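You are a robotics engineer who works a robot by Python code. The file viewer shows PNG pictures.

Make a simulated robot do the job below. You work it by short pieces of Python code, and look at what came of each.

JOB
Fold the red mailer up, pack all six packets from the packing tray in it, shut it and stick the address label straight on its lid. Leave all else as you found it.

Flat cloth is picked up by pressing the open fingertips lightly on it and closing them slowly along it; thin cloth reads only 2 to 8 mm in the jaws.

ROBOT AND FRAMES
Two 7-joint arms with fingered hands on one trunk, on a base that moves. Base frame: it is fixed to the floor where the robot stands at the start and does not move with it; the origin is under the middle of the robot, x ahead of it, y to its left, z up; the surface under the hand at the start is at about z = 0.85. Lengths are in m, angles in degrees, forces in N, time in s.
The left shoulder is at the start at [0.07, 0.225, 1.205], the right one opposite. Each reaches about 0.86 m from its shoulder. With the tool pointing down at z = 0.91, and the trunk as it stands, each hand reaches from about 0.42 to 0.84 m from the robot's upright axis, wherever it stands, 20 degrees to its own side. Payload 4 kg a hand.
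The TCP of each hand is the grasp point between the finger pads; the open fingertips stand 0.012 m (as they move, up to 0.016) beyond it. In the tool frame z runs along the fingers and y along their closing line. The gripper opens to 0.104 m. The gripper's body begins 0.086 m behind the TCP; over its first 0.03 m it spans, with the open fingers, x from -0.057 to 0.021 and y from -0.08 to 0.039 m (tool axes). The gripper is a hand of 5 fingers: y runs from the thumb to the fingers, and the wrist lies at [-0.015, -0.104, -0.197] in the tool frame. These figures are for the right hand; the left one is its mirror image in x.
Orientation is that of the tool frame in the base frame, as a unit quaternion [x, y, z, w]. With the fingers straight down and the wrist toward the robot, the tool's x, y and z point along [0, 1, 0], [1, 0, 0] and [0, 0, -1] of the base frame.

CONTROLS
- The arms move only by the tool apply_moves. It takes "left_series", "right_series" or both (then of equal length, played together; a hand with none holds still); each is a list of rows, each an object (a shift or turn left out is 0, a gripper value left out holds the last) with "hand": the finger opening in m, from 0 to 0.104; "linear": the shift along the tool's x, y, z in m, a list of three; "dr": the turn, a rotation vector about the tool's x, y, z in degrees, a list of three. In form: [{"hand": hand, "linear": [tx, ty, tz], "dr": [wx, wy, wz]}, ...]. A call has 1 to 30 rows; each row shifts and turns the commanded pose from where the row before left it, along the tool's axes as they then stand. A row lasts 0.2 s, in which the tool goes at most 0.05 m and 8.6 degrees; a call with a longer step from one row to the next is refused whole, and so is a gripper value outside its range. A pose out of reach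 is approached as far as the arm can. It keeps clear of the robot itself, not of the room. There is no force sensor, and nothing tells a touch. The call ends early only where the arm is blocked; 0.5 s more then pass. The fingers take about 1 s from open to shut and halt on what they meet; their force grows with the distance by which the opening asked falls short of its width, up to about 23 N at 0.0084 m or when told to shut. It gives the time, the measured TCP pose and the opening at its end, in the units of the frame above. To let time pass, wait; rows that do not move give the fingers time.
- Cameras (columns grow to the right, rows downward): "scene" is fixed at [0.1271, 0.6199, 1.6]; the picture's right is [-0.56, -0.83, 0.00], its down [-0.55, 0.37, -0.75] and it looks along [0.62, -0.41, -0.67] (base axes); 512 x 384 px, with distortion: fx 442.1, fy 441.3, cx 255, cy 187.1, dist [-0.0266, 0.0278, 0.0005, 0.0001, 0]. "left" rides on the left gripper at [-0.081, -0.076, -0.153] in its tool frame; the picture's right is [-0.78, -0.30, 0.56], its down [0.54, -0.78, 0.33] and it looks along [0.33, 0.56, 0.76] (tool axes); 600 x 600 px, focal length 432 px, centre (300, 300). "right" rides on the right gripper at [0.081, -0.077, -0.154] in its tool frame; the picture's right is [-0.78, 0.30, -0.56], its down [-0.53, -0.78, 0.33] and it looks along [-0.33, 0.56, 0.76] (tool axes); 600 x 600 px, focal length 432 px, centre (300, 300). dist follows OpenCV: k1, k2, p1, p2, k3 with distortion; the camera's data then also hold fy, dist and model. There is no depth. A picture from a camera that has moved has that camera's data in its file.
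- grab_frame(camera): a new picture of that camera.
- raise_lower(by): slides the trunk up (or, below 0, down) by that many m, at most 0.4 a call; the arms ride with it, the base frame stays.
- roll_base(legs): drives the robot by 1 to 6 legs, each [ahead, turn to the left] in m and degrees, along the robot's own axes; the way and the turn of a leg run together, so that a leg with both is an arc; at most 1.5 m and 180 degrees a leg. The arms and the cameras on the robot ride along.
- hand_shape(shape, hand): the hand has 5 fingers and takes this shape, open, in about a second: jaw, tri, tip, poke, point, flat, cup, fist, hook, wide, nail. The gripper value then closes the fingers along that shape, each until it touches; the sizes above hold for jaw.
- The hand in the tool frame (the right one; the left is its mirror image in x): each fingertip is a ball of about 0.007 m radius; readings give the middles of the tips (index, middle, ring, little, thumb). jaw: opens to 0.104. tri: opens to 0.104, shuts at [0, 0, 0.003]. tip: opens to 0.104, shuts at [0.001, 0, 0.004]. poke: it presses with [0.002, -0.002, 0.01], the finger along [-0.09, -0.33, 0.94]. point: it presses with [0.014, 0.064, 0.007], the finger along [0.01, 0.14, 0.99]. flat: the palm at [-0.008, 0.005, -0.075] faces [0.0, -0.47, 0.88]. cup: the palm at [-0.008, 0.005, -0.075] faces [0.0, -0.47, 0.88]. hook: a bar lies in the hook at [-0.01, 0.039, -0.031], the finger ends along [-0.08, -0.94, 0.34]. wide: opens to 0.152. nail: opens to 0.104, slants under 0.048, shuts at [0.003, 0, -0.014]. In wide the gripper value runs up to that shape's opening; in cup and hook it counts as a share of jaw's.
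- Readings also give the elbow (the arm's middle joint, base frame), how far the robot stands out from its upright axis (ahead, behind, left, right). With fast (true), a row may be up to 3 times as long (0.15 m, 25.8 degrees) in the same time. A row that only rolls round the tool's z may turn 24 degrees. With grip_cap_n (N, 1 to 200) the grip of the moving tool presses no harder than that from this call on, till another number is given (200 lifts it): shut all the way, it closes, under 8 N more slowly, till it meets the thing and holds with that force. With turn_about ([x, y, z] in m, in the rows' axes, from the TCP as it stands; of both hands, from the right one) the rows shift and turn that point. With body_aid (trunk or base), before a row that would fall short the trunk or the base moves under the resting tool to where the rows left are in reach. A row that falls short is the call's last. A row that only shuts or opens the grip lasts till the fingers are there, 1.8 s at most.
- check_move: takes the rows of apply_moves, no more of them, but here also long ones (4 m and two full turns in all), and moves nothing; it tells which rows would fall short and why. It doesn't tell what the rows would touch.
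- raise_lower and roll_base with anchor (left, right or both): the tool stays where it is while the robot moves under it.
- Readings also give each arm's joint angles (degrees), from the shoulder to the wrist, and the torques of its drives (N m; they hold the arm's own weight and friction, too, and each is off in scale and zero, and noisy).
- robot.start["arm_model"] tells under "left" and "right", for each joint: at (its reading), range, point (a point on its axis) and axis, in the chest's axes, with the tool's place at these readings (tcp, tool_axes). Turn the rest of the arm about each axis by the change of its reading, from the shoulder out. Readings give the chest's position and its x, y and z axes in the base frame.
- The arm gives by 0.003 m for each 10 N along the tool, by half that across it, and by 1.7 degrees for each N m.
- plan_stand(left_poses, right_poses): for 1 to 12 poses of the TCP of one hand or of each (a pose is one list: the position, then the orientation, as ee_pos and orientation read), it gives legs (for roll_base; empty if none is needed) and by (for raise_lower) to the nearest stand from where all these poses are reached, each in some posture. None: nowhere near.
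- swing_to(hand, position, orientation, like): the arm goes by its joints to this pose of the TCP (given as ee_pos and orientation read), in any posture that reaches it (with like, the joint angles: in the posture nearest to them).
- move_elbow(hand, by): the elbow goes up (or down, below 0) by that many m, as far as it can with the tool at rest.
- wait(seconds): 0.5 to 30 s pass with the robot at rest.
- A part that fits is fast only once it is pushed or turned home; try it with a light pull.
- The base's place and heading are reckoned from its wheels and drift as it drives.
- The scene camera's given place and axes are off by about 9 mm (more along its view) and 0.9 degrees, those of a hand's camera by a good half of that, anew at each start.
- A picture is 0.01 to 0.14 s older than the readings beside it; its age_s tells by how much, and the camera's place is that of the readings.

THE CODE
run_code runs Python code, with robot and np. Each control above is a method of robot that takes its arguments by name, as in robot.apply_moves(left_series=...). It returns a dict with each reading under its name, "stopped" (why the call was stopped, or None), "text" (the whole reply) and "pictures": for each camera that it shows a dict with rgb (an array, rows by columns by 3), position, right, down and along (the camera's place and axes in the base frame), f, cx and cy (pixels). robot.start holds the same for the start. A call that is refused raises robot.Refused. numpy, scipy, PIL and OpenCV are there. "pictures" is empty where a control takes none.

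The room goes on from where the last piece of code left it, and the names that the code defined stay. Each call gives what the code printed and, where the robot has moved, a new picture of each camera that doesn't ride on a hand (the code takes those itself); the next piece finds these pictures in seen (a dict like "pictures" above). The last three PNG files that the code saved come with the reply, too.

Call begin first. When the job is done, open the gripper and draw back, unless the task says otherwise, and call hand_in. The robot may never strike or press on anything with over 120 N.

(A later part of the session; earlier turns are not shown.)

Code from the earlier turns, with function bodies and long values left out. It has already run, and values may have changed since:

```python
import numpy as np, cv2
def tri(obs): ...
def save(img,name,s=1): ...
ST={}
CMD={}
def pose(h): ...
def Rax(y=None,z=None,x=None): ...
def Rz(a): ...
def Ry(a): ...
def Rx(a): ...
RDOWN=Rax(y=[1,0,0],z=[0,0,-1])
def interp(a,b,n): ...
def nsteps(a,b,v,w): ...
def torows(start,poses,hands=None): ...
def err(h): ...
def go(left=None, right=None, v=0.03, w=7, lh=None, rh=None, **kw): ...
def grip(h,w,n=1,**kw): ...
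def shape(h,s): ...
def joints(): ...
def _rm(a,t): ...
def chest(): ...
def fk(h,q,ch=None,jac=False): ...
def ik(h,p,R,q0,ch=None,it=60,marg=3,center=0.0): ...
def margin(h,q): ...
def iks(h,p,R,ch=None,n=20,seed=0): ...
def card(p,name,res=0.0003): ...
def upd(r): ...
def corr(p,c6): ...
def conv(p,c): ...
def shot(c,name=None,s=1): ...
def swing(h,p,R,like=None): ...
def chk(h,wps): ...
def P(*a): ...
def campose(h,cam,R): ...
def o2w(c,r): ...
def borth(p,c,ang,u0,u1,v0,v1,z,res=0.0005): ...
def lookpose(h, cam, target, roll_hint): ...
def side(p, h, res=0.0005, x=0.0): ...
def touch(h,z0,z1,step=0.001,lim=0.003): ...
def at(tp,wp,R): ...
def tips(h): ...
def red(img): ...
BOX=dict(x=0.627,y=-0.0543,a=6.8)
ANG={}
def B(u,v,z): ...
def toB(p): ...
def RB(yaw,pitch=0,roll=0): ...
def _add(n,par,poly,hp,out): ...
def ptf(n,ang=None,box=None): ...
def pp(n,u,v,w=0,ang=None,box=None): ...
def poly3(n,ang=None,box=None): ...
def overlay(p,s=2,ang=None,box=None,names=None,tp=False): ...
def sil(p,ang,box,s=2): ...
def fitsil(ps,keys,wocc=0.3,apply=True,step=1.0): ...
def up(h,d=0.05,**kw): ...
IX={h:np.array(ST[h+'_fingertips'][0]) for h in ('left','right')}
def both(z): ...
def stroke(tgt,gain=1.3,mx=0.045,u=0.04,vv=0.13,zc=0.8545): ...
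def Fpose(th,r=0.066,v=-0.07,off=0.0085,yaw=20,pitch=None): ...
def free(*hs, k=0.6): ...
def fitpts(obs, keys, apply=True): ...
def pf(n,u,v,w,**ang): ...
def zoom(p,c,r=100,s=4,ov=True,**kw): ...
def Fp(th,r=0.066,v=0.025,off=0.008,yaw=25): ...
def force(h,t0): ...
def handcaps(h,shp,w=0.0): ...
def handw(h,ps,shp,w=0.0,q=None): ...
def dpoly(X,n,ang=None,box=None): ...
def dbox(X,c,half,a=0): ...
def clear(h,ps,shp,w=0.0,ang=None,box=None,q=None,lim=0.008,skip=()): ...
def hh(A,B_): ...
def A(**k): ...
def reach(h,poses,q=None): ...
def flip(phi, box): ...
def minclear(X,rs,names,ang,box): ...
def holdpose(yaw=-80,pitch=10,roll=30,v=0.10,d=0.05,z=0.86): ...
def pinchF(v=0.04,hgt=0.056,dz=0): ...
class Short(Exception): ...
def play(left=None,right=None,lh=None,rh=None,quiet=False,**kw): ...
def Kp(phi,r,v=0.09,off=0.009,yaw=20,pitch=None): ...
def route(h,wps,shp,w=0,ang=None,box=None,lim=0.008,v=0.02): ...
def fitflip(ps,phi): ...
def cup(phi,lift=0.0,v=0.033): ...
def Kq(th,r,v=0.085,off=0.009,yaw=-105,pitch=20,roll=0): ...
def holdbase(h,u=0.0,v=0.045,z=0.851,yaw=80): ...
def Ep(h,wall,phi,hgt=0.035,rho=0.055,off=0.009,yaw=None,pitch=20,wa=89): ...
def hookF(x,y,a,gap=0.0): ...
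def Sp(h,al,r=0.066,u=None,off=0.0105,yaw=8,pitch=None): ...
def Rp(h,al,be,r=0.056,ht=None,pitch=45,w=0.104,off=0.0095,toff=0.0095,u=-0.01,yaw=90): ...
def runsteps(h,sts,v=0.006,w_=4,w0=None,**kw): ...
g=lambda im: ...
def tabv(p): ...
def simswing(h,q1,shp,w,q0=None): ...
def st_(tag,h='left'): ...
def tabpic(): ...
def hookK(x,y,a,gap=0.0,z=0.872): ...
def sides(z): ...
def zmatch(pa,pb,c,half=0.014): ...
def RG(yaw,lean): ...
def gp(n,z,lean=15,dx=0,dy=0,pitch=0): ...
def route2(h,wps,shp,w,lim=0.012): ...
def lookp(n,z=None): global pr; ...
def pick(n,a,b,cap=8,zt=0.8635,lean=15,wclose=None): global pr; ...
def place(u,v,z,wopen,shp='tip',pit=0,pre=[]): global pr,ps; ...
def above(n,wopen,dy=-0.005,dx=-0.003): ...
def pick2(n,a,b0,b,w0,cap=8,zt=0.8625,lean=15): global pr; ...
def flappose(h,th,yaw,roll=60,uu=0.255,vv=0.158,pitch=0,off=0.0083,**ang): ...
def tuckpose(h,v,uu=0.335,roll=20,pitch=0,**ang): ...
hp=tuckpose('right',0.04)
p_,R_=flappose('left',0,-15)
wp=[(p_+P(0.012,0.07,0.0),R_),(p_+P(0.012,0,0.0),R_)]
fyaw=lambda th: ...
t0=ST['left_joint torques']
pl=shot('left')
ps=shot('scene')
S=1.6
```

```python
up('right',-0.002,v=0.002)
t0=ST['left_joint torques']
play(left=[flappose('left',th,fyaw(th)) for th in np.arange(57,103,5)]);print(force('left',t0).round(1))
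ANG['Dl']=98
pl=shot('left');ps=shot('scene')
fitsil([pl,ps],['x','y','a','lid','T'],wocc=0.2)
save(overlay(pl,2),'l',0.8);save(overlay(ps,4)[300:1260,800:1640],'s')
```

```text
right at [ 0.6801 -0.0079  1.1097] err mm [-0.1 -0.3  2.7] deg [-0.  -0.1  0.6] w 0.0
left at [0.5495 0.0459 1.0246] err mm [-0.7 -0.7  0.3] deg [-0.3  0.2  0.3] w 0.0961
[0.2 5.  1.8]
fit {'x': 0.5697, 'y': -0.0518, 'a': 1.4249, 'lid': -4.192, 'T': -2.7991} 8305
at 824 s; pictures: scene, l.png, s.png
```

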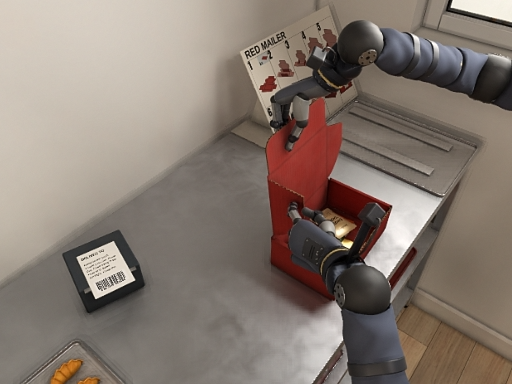

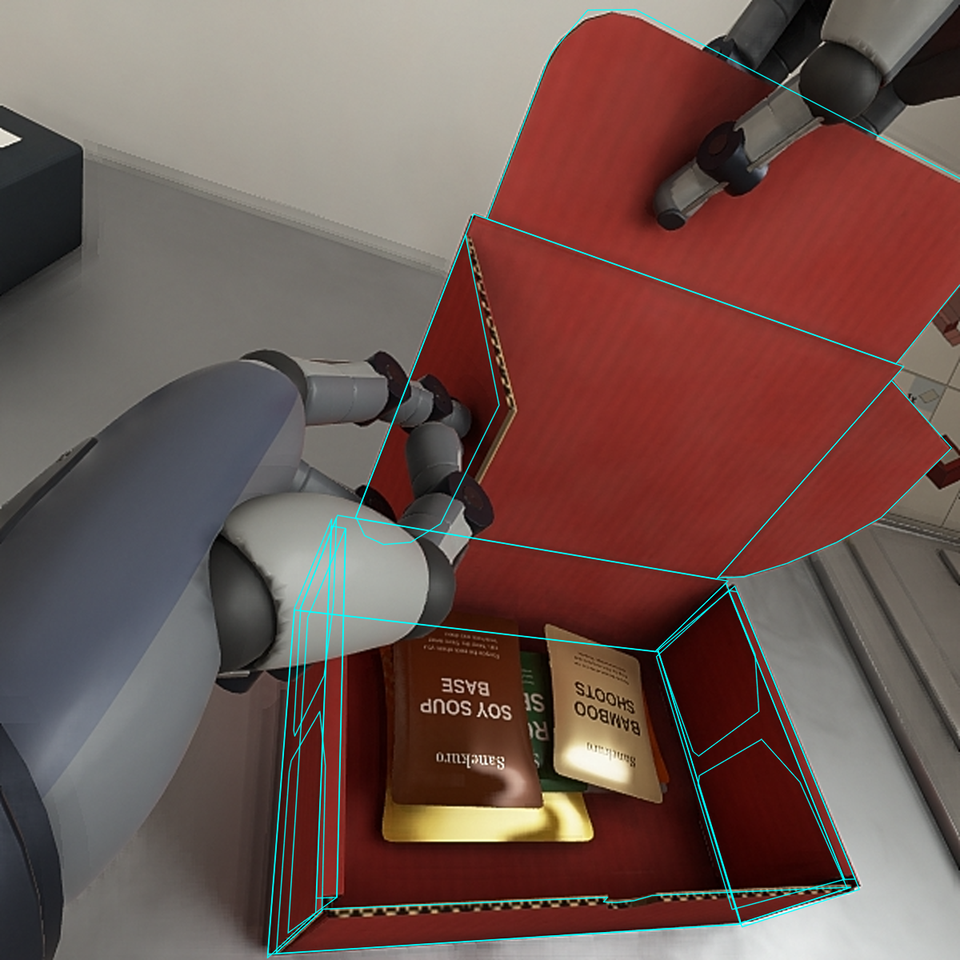

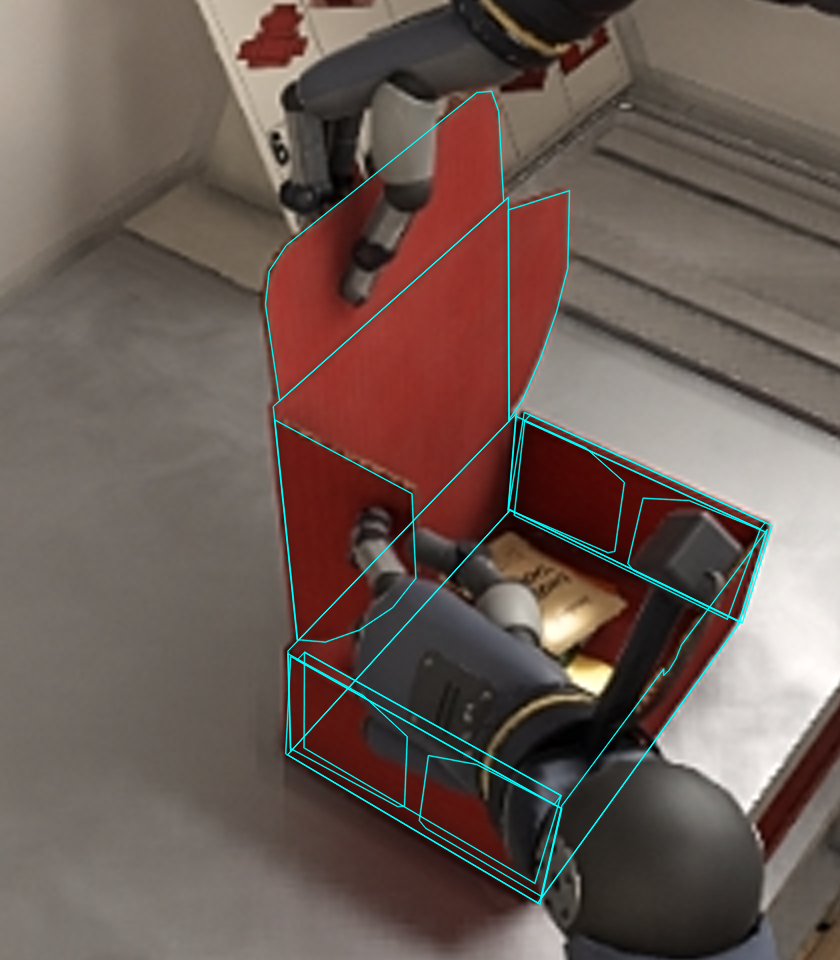

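```python
play(left=[flappose('left',th,fyaw(th)) for th in np.arange(92,40,-8)],quiet=True)
p_,R_=CMD['left'];go(left=(p_+P(0.0,0.06,0.0),R_),v=0.02)
up('right',0.003,v=0.003);grip('right',0.04)
hp=tuckpose('right',0.04)
go(right=[(hp[0]+P(0.004,-0.02,0.09),hp[1]),(P(0.60,-0.25,1.21),RB(0,0,20))],v=0.03)
ANG['Dl']=62
pl=shot('left');ps=shot('scene')
fitsil([pl,ps],['x','y','a','lid','T','Dl'],wocc=0.2)
save(overlay(pl,2),'l',0.8);save(overlay(ps,4)[300:1260,800:1640],'s')
```

```text
left at [0.5687 0.1639 1.0214] err mm [ 0.2 -1.3  0.3] deg [-0.4 -0.   0.1] w 0.0961
right at [ 0.6798 -0.0075  1.1098] err mm [-0.4  0.1 -0.2] deg [0.3 0.2 0.4] w 0.0
right width 0.0399 None
right at [ 0.6007 -0.2504  1.2094] err mm [ 0.7 -0.4 -0.6] deg [-0.  -0.2 -0.2] w 0.0399
fit {'x': 0.5662, 'y': -0.0432, 'a': -2.6437, 'lid': -2.1575, 'T': -1.577, 'Dl': 61.4039} 5788
at 832 s; pictures: scene, l.png, s.png
```

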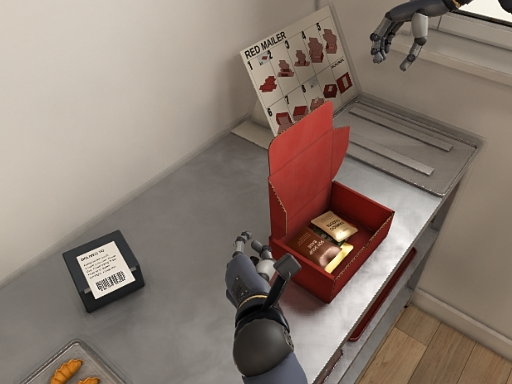

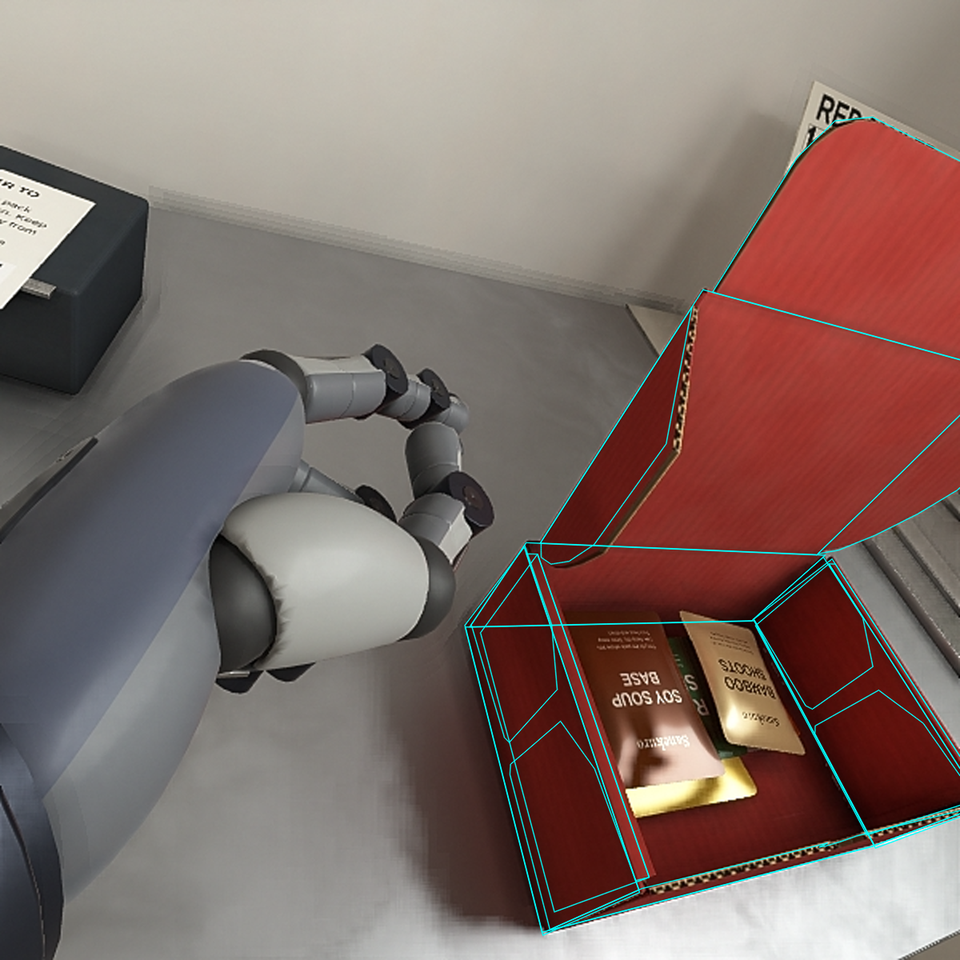

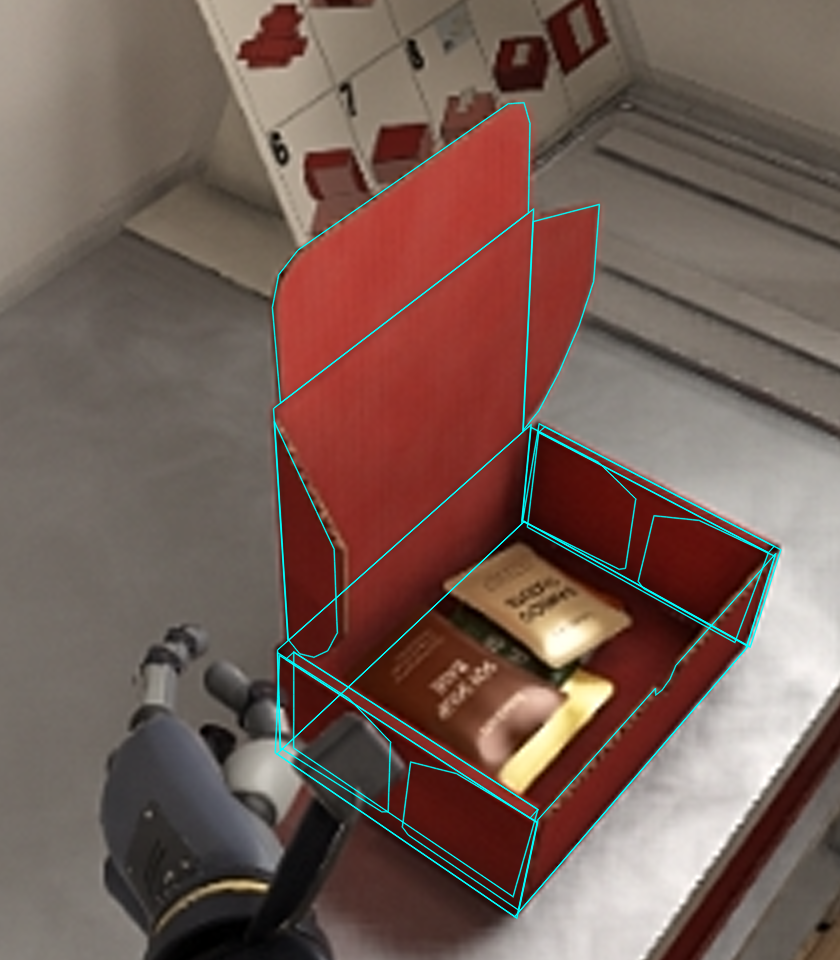

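```python
ANG['Dl']=67
p_,R_=CMD['left'];go(left=(P(0.55,0.22,1.12),RB(0,0,-40)),v=0.03)
shape('left','jaw');grip('left',0.04)
shape('right','point')
hp=tuckpose('left',-0.04)
wp=[(P(0.60,0.14,1.22),RB(0,0,-20)),(hp[0]+P(0.004,0.02,0.09),hp[1]),hp]
route2('left',wp,'jaw',0.04,lim=0.008)
p_,R_=flappose('right',0,-15)
wr=[(P(0.60,-0.33,1.12),RB(5,0,40)),(p_+P(0.022,-0.07,0.0),R_)]
route2('right',wr,'point',0,lim=0.008)
go(right=wr,v=0.03,w=7)
go(left=wp[:2],v=0.035,w=7);free('left')
go(left=wp[2],v=0.015);joints()
print(toB(tips('left')).round(4),toB(pf('T',0.335,-0.04,0)))
pl=shot('left');pr=shot('right');save(np.hstack([overlay(pl,2),overlay(pr,2)]),'r',0.6)
```

```text
left at [0.5493 0.2199 1.1196] err mm [-0.7 -0.1 -0.4] deg [-0.3  0.1 -0.2] w 0.0961
left width 0.0397 None
0 [ 98.  50. -73. 108.  81. -75.  63.] e 0.0
1 [102.  12. -81.  74.  80. -74.  69.] e 0.0
2 [ 91.  11. -82.  78.  69. -70.  74.] e 0.0
left every row is in reach
0 [ 50.  76. -40.  97. 107. -55.  23.] e 0.0
1 [ 28.  44.  -7.  76. 104. -75.   3.] e 0.0
right every row is in reach
right at [ 0.6193 -0.2967  1.0138] err mm [ 0.2 -1.2 -1.8] deg [-0.   0.3  0. ] w 0.096
left at [ 0.6673 -0.0669  1.2007] err mm [-1.  -0.1 -0.9] deg [ 0.1  0.3 -0.1] w 0.0409
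left at [ 0.6637 -0.0877  1.1111] err mm [-0.7 -0.9 -0.5] deg [-0.3 -0.1 -0.1] w 0.0409
L [76.7, 5.8, -58.4, 77.6, 51.3, -84.7, 64.9] elb [0.4444 0.2441 1.176 ]
R [38.7, 60.2, -38.2, 76.3, 129.7, -58.2, -5.2] elb [ 0.2433 -0.502   1.1153]
[[ 0.1264 -0.0474  1.1062]
 [ 0.1254 -0.0308  1.0999]
 [ 0.1264 -0.0152  1.0977]
 [ 0.1283  0.0044  1.1041]
 [ 0.0711 -0.0416  1.112 ]] [ 0.0997 -0.04    1.1088]
at 845 s; pictures: scene, r.png
```

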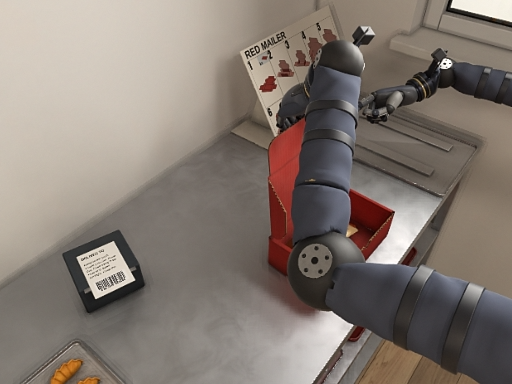

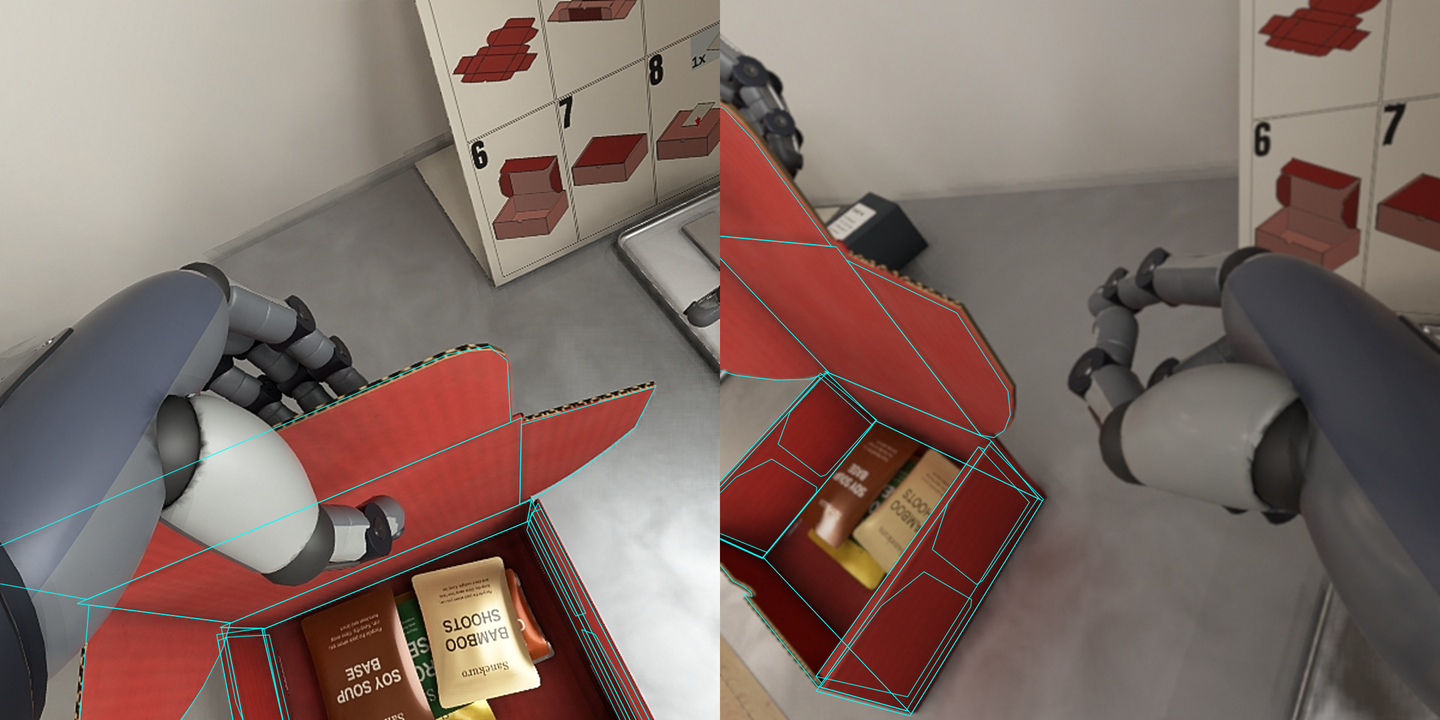

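```python
grip('left',0.0,n=2,grip_cap_n=15)
t0=ST['left_joint torques']
ANG['lid']=-4.5;ANG['T']=-1.5
hp=tuckpose('left',-0.04)
go(left=(hp[0]+P(0,0,-0.0035),hp[1]),v=0.004);print(force('left',t0).round(1))
pl=shot('left');pr=shot('right')
fitsil([pl,pr],['x','y','a','lid','T'],wocc=0.2)
p_,R_=flappose('right',0,-15)
wr=[(p_+P(0.012,-0.06,0.0),R_),(p_+P(0.012,0,0.0),R_)]
free('right');go(right=wr,v=0.015)
t0=ST['right_joint torques']
play(right=[flappose('right',th,fyaw(th)) for th in np.arange(-5,61,5)]);print(force('right',t0).round(1))
ANG['Dr']=55
pl=shot('left');pr=shot('right')
fitsil([pl,pr],['x','y','a','lid','T','Dr'],wocc=0.2)
save(np.hstack([overlay(pl,2),overlay(pr,2)]),'r',0.6)
```

```text
left width 0.0 None
left at [ 0.6733 -0.0877  1.1094] err mm [ 1.6 -0.6  2.2] deg [-0.3 -0.3 -0.1] w 0.0
[0.6 0.2 3.5]
fit {'x': 0.5673, 'y': -0.0452, 'a': -2.5111, 'lid': -4.3416, 'T': 1.8813} 19668
right at [ 0.6149 -0.2281  1.0144] err mm [ 0.5 -0.5 -0.4] deg [ 0.1 -0.2 -0.2] w 0.096
right at [ 0.5534 -0.1868  1.0213] err mm [ 1.3 -1.7 -0.2] deg [ 0.2  0.  -0.3] w 0.096
[ 3.6 -2.2  3.9]
fit {'x': 0.5639, 'y': -0.0433, 'a': -3.3877, 'lid': -4.9599, 'T': 1.4383, 'Dr': 54.0275} 19500
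at 853 s; pictures: scene, r.png
```

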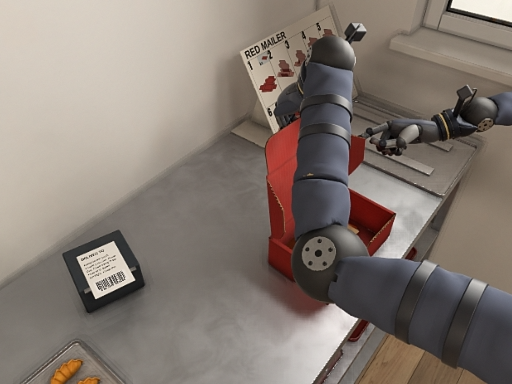

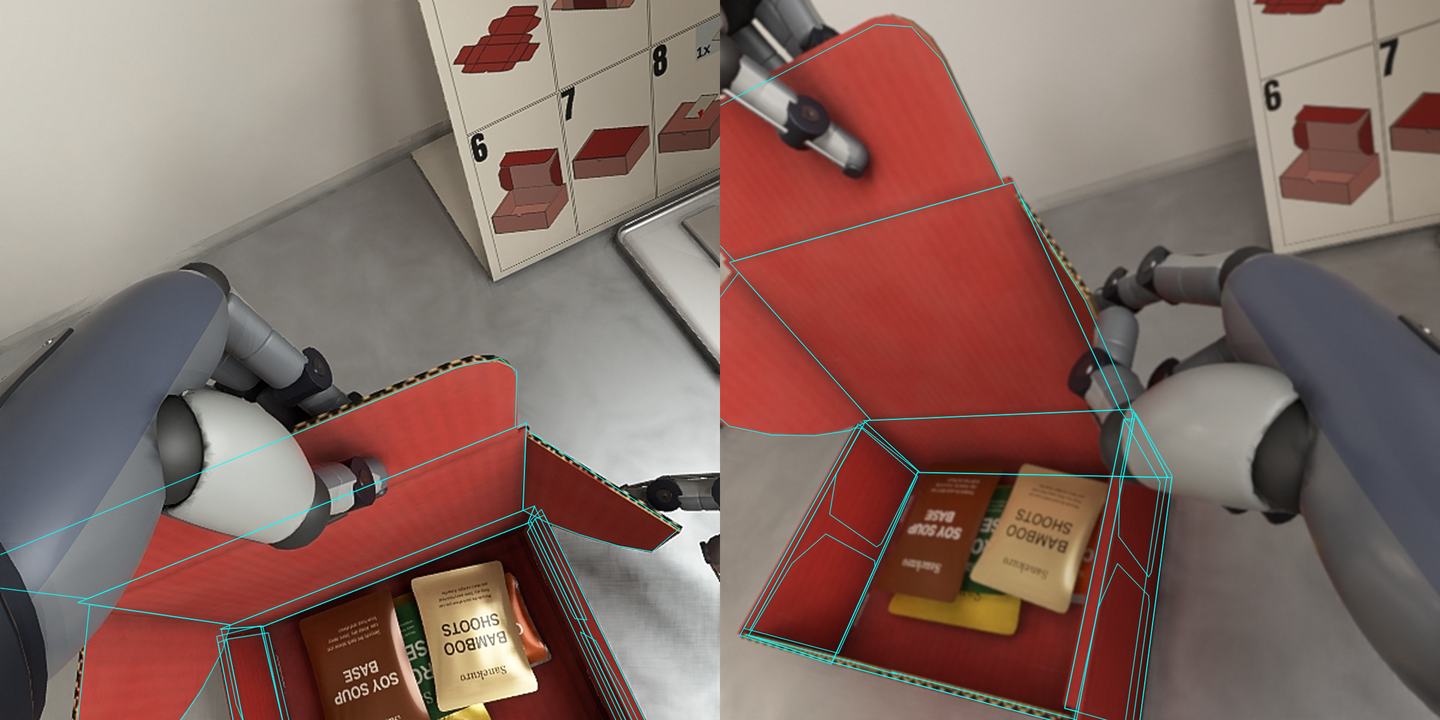

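```python
play(right=[flappose('right',th,fyaw(th)) for th in np.arange(58,104,5)]);print(force('right',t0).round(1))
ANG['Dr']=100
pl=shot('left');pr=shot('right')
fitsil([pl,pr],['x','y','a','lid','Dr'],wocc=0.2)
im0=overlay(pl,2)
play(right=[flappose('right',th,fyaw(th)) for th in np.arange(92,40,-8)],quiet=True)
p_,R_=CMD['right'];go(right=(p_+P(0.0,-0.06,0.0),R_),v=0.02)
ANG['Dr']=65
pl=shot('left');pr=shot('right')
fitsil([pl,pr],['x','y','a','lid','Dr'],wocc=0.2)
save(np.hstack([im0,overlay(pl,2)]),'l',0.6);save(overlay(pr,2),'r',0.6)
```

```text
right at [ 0.5404 -0.1405  1.0235] err mm [ 1.1 -2.1  0.1] deg [ 0.   0.  -0.4] w 0.096
[ 8.4 -0.4  3.1]
fit {'x': 0.5634, 'y': -0.044, 'a': -3.126, 'lid': -5.0647, 'Dr': 104.1501} 20875
right at [ 0.5581 -0.2613  1.0208] err mm [ 0.1 -1.2  0.6] deg [ 0.   0.  -0.2] w 0.096
fit {'x': 0.5654, 'y': -0.0435, 'a': -3.5297, 'lid': -5.0796, 'Dr': 68.4035} 19699
at 859 s; pictures: scene, l.png, r.png
```

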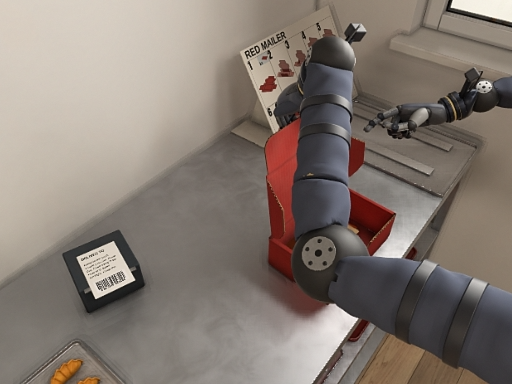

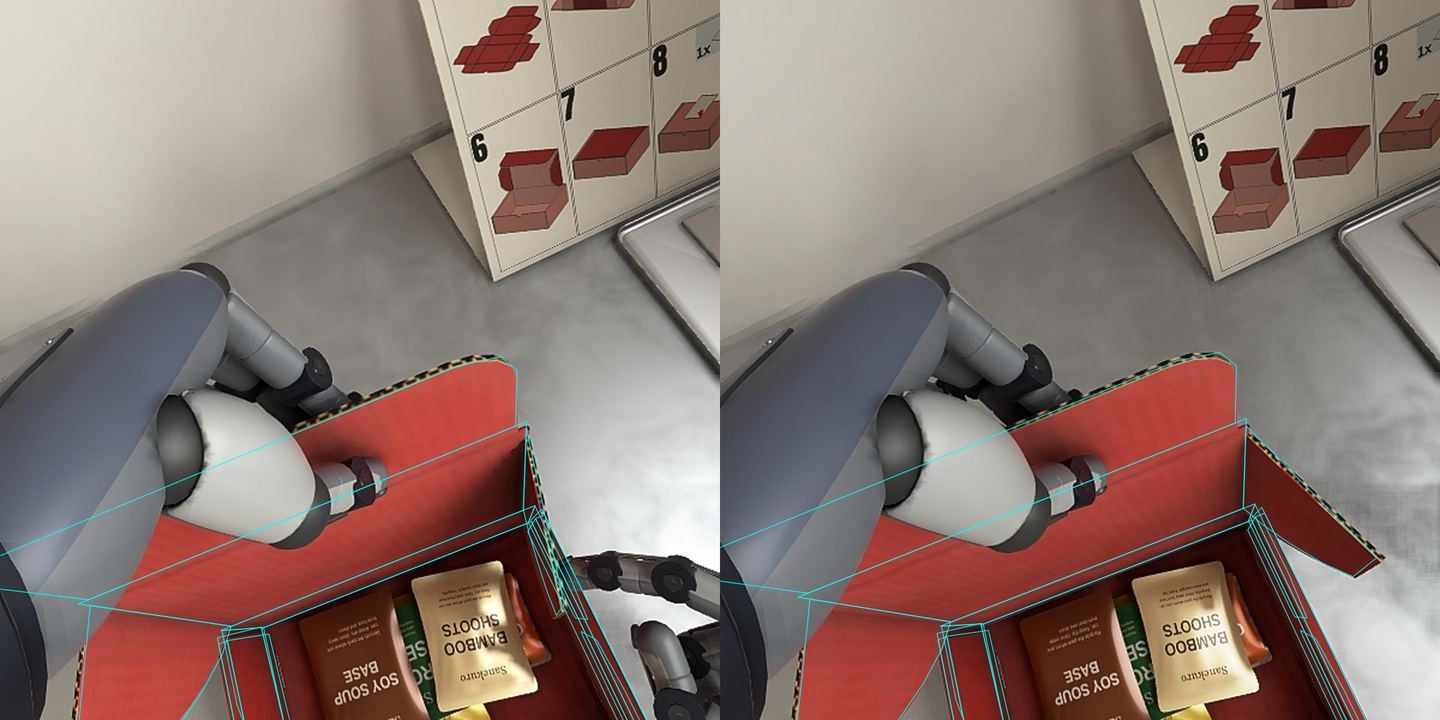

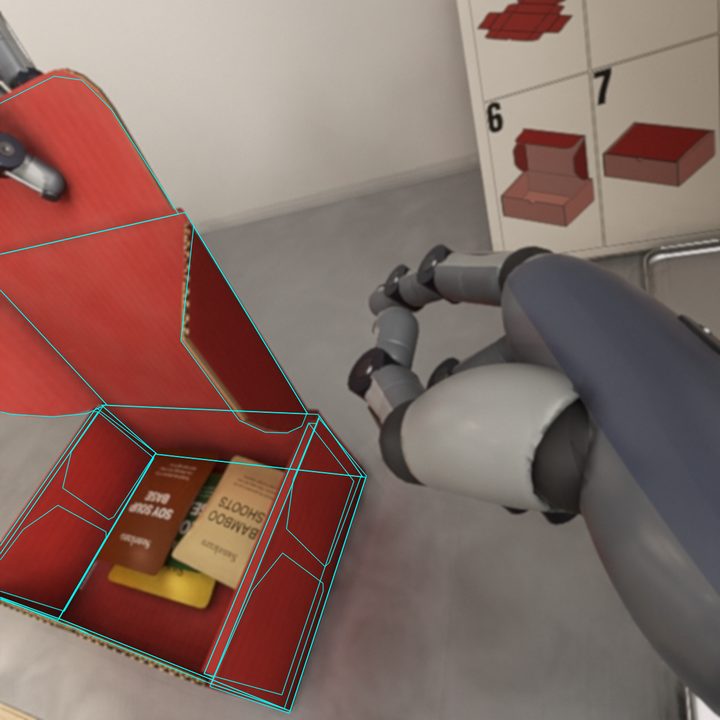

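```python
def tf(th,v=0.0,uu=0.359,roll=12):
    lid=np.interp(th,[0,20,105],[-3,-5,-9]);lag=np.interp(th,[0,30,105],[-8,-8,18])
    a=A(lid=lid,T=th);tilt=a['K']+lid+th-90
    return at((0,0,0.003),pf('T',uu,v,0,lid=lid,T=th),Rz(BOX['a'])*Ry(-(tilt-lag))*Rx(-roll)*RDOWN),a
q=ST['left_joint angles']
for th in range(0,111,15):
    ps_,a=tf(th);q,e,pts=ik('left',*ps_,q,center=0.2)
    print(th,ps_[0].round(3),np.round(q),round(e,4),pts[3].round(2),clear('left',ps_,'jaw',0.0,a,q=q,lim=0.01,skip=('indextip','middletip','ringtip','thumbtip')))
print(chk('left',[tf(th)[0] for th in range(0,111,10)]))
```

```text
0 [ 0.669 -0.049  1.135] [ 89.  14. -74.  85.  56. -79.  69.] 0.0 [0.44 0.29 1.24] littletip/T:-1 index/T:3 little/T:3 thumb/T:3 ring/T:5 middle/T:9
15 [ 0.66  -0.049  1.135] [ 89.  18. -80.  98.  42. -75.  81.] 0.0 [0.44 0.31 1.24] littletip/T:-1 index/T:3 little/T:3 thumb/T:3 ring/T:5 middle/T:9
30 [ 0.648 -0.048  1.131] [ 82.  20. -81. 108.  21. -77.  87.] 0.0 [0.43 0.32 1.2 ] littletip/T:-1 index/T:3 little/T:3 thumb/T:3 ring/T:5 middle/T:9
45 [ 0.638 -0.047  1.124] [ 72.  21. -78. 113.   4. -79.  85.] 0.0 [0.42 0.33 1.15] littletip/T:0 thumb/T:2 index/T:4 little/T:5 ring/T:6 middle/T:10
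60 [ 0.629 -0.047  1.114] [ 59.  20. -73. 116. -15. -77.  80.] 0.0 [0.39 0.32 1.09] thumb/T:0 littletip/T:1 index/T:5 little/T:6 ring/T:7
75 [ 0.623 -0.046  1.102] [ 46.  18. -69. 115. -34. -69.  77.] 0.0 [0.35 0.31 1.03] thumb/T:-1 littletip/T:1 index/T:7 little/T:8 ring/T:8
90 [ 0.62  -0.046  1.088] [ 36.  17. -66. 111. -52. -59.  82.] 0.0 [0.31 0.31 0.99] thumb/T:-2 littletip/T:2 index/T:8 ring/T:9 little/T:9
105 [ 0.621 -0.046  1.073] [ 31.  16. -64. 105. -73. -52.  94.] 0.0 [0.29 0.3  0.97] thumb/T:-3 littletip/T:2 index/T:8 ring/T:9
every row is in reach
at 859 s; pictures: scene
```

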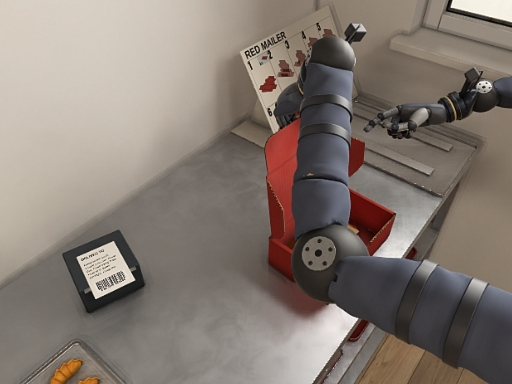

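```python
def tf(th,v=0.0,uu=0.358,roll=12):
    lid=np.interp(th,[0,20,105],[-3,-5,-9]);lag=np.interp(th,[0,25,105],[0,-8,10])
    a=A(lid=lid,T=th);tilt=a['K']+lid+th-90
    return at((0,-0.002,0.003),pf('T',uu,v,0,lid=lid,T=th),Rz(BOX['a'])*Ry(-(tilt-lag))*Rx(-roll)*RDOWN),a
up('left',0.003,v=0.003,quiet=True);grip('left',0.03)
go(left=tf(0)[0],v=0.012);free('left')
go(left=tf(0)[0],v=0.012)
pl=shot('left');pr=shot('right');ANG['lid']=-3;ANG['T']=0
fitsil([pl,pr],['x','y','a','lid','T'],wocc=0.2)
grip('left',0.0,n=2,grip_cap_n=20)
t0=ST['left_joint torques']
play(left=[tf(th)[0] for th in np.arange(0,56,5)]);print(force('left',t0).round(1))
ANG.update(tf(50)[1])
pl=shot('left');pr=shot('right')
fitsil([pl,pr],['x','y','a','lid','T'],wocc=0.2)
save(np.hstack([overlay(pl,2),overlay(pr,2)]),'r',0.6)
```

```text
left width 0.0302 None
left at [ 0.6708 -0.0501  1.1349] err mm [-0.9 -0.6  0.8] deg [-0.1 -0.2 -0.1] w 0.0302
left at [ 0.6708 -0.0503  1.1348] err mm [-0.9 -0.8  0.7] deg [-0.2 -0.1 -0.2] w 0.0302
fit {'x': 0.5657, 'y': -0.0473, 'a': -1.042, 'lid': -1.9273, 'T': -0.876} 16433
left width 0.0 None
left at [ 0.6309 -0.0506  1.1281] err mm [-3.2 -2.7 10. ] deg [-0.3 -0.6 -0.6] w 0.0
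[ 1.1 -3.1 14.5]
fit {'x': 0.5722, 'y': -0.0608, 'a': 7.6805, 'lid': 2.2302, 'T': 26.9985} 12310
at 869 s; pictures: scene, r.png
```

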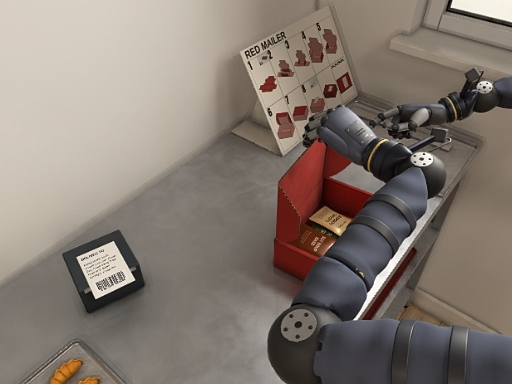

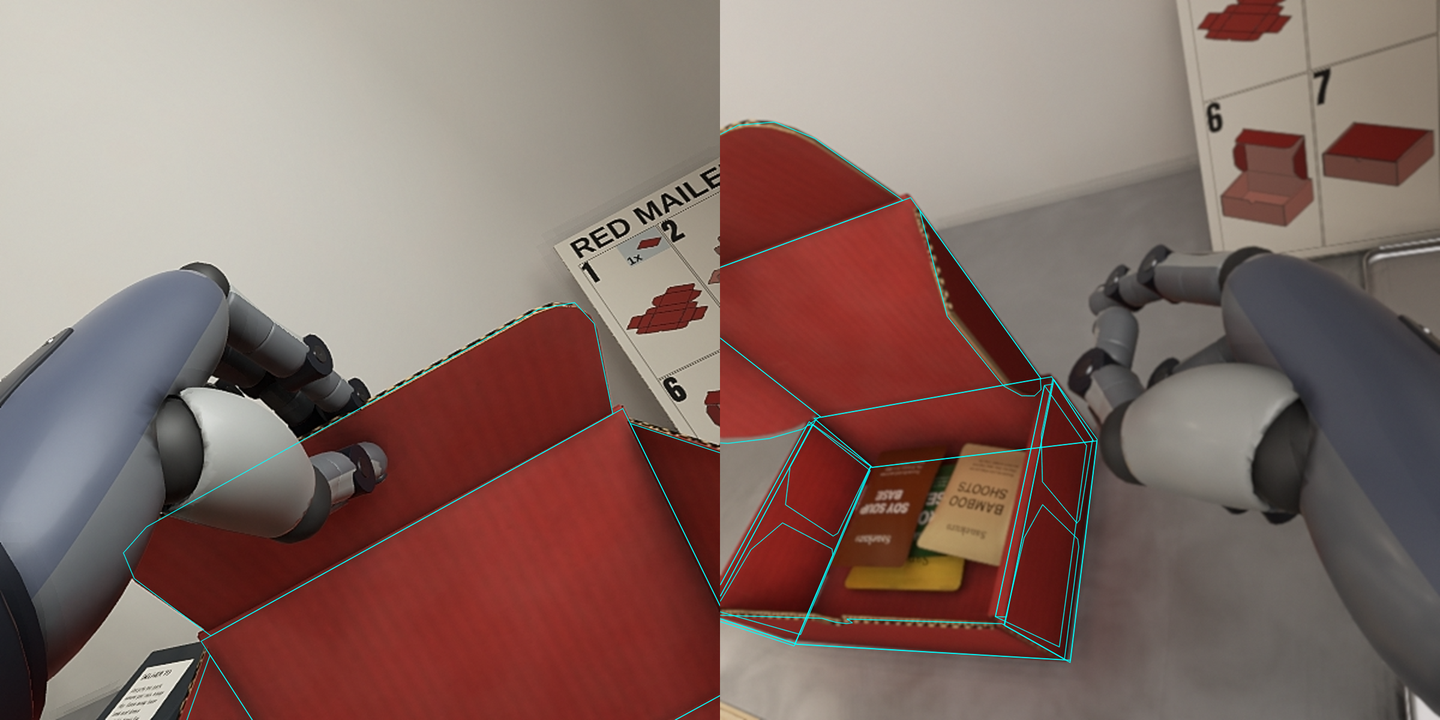

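```python
def inpanel(n,X,ang=None):
    R,t=ptf(n,ang);return (np.array(X)-t)@R
print(inpanel('T',tips('left')).round(4),inpanel('T',pose('left')[0]).round(4))
print(np.round(ST['left_fingertips'],4))
save(overlay(shot('scene'),4)[300:1260,800:1640],'s')
```

```text
[[ 0.3597 -0.0074 -0.0048]
 [ 0.3546  0.0113 -0.0067]
 [ 0.3531  0.027  -0.0066]
 [ 0.3609  0.0443 -0.0056]
 [ 0.3546  0.0004  0.0078]] [0.3593 0.0023 0.0008]
[[-0.008   0.0064  0.0045]
 [ 0.0114  0.0043  0.0036]
 [ 0.0265  0.002  -0.0002]
 [ 0.0405  0.002  -0.0131]
 [-0.002  -0.0079  0.0026]]
at 869 s; pictures: s.png
```

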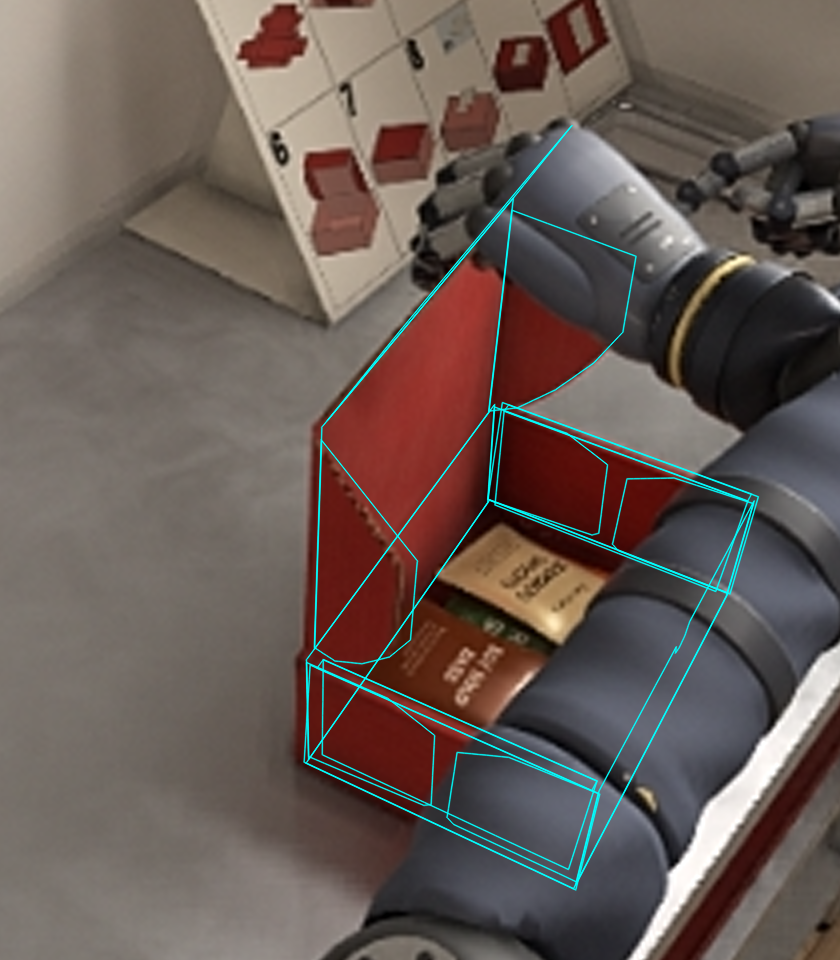

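```python
BOX['a']=7.0;BOX['y']=-0.059
def tf2(th,lid,lag,yaw=-1,uu=0.356):
    tilt=ANG['K']+lid+th-90
    return at((0,-0.001,0.003),pf('T',uu,0.002,0,lid=lid,T=th),Rz(yaw)*Ry(-(tilt-lag))*Rx(-12)*RDOWN)
wp=[tf2(60,-6,-3),tf2(70,-7,2),tf2(80,-7.5,5),tf2(88,-8,7)]
print(CMD['left'][0],[w[0].round(3) for w in wp])
go(left=wp,v=0.004,w=4);print(force('left',t0).round(1))
ANG.update(T=80,lid=-7)
pl=shot('left');pr=shot('right')
fitsil([pl,pr],['x','y','a','lid','T'],wocc=0.2)
print(inpanel('T',tips('left')).round(4))
save(np.hstack([overlay(pl,2),overlay(pr,2)]),'r',0.6)
```

```text
[ 0.634  -0.0479  1.1181] [array([ 0.635, -0.048,  1.112]), array([ 0.633, -0.049,  1.105]), array([ 0.63 , -0.049,  1.097]), array([ 0.629, -0.049,  1.09 ])]
left at [ 0.6266 -0.0515  1.0946] err mm [-2.5 -2.5  5. ] deg [-0.  -0.6 -0.5] w 0.0
[ 6.1 -4.   9.2]
fit {'x': 0.5733, 'y': -0.0605, 'a': 6.9957, 'lid': -7.0669, 'T': 81.5738} 12554
[[ 0.3603 -0.0059 -0.0036]
 [ 0.354   0.0117 -0.0046]
 [ 0.3519  0.0277 -0.0044]
 [ 0.3597  0.0448 -0.004 ]
 [ 0.3584  0.001   0.0095]]
at 871 s; pictures: scene, r.png
```

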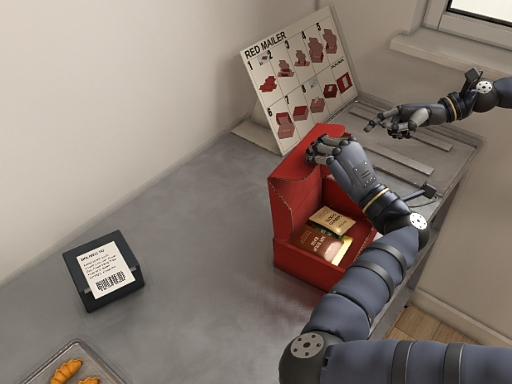

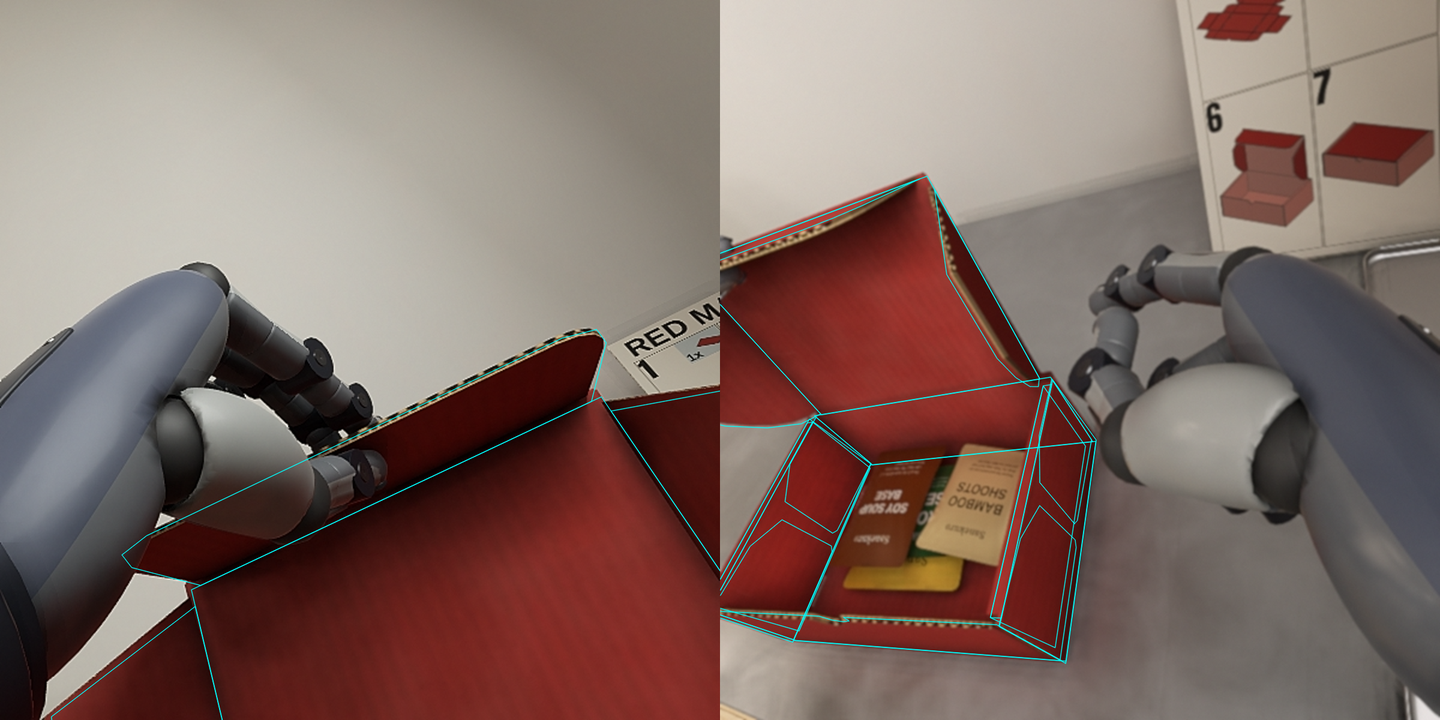

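```python
wp=[tf2(98,-8,8),tf2(106,-8.5,9),tf2(113,-8.5,10)]
go(left=wp,v=0.004,w=4);print(force('left',t0).round(1))
ANG.update(T=106,lid=-8)
pl=shot('left');pr=shot('right');ps=shot('scene')
fitsil([pl,pr,ps],['x','y','a','lid','T'],wocc=0.2)
print(inpanel('T',tips('left')).round(4));joints()
save(np.hstack([overlay(pl,2),overlay(pr,2)]),'r',0.6);save(overlay(ps,4)[300:1260,800:1640],'s')
```

```text
left at [ 0.6299 -0.052   1.0691] err mm [-0.5 -1.5  2.9] deg [ 0.2 -0.5  0.1] w 0.0
[ 6.7 -1.5  8.5]
fit {'x': 0.5741, 'y': -0.0598, 'a': 6.8743, 'lid': -8.9089, 'T': 108.909} 15776
[[ 0.3593 -0.0055 -0.0025]
 [ 0.3532  0.0106 -0.0043]
 [ 0.3509  0.0264 -0.0035]
 [ 0.3576  0.0455 -0.0018]
 [ 0.3581  0.001   0.0097]]
L [57.5, 15.1, -101.3, 89.4, -75.5, -85.8, 116.3] elb [0.3874 0.2948 1.0694]
R [29.9, 80.2, -48.9, 107.6, 138.3, -20.8, 1.9] elb [ 0.1689 -0.546   1.1856]
at 873 s; pictures: scene, r.png, s.png
```

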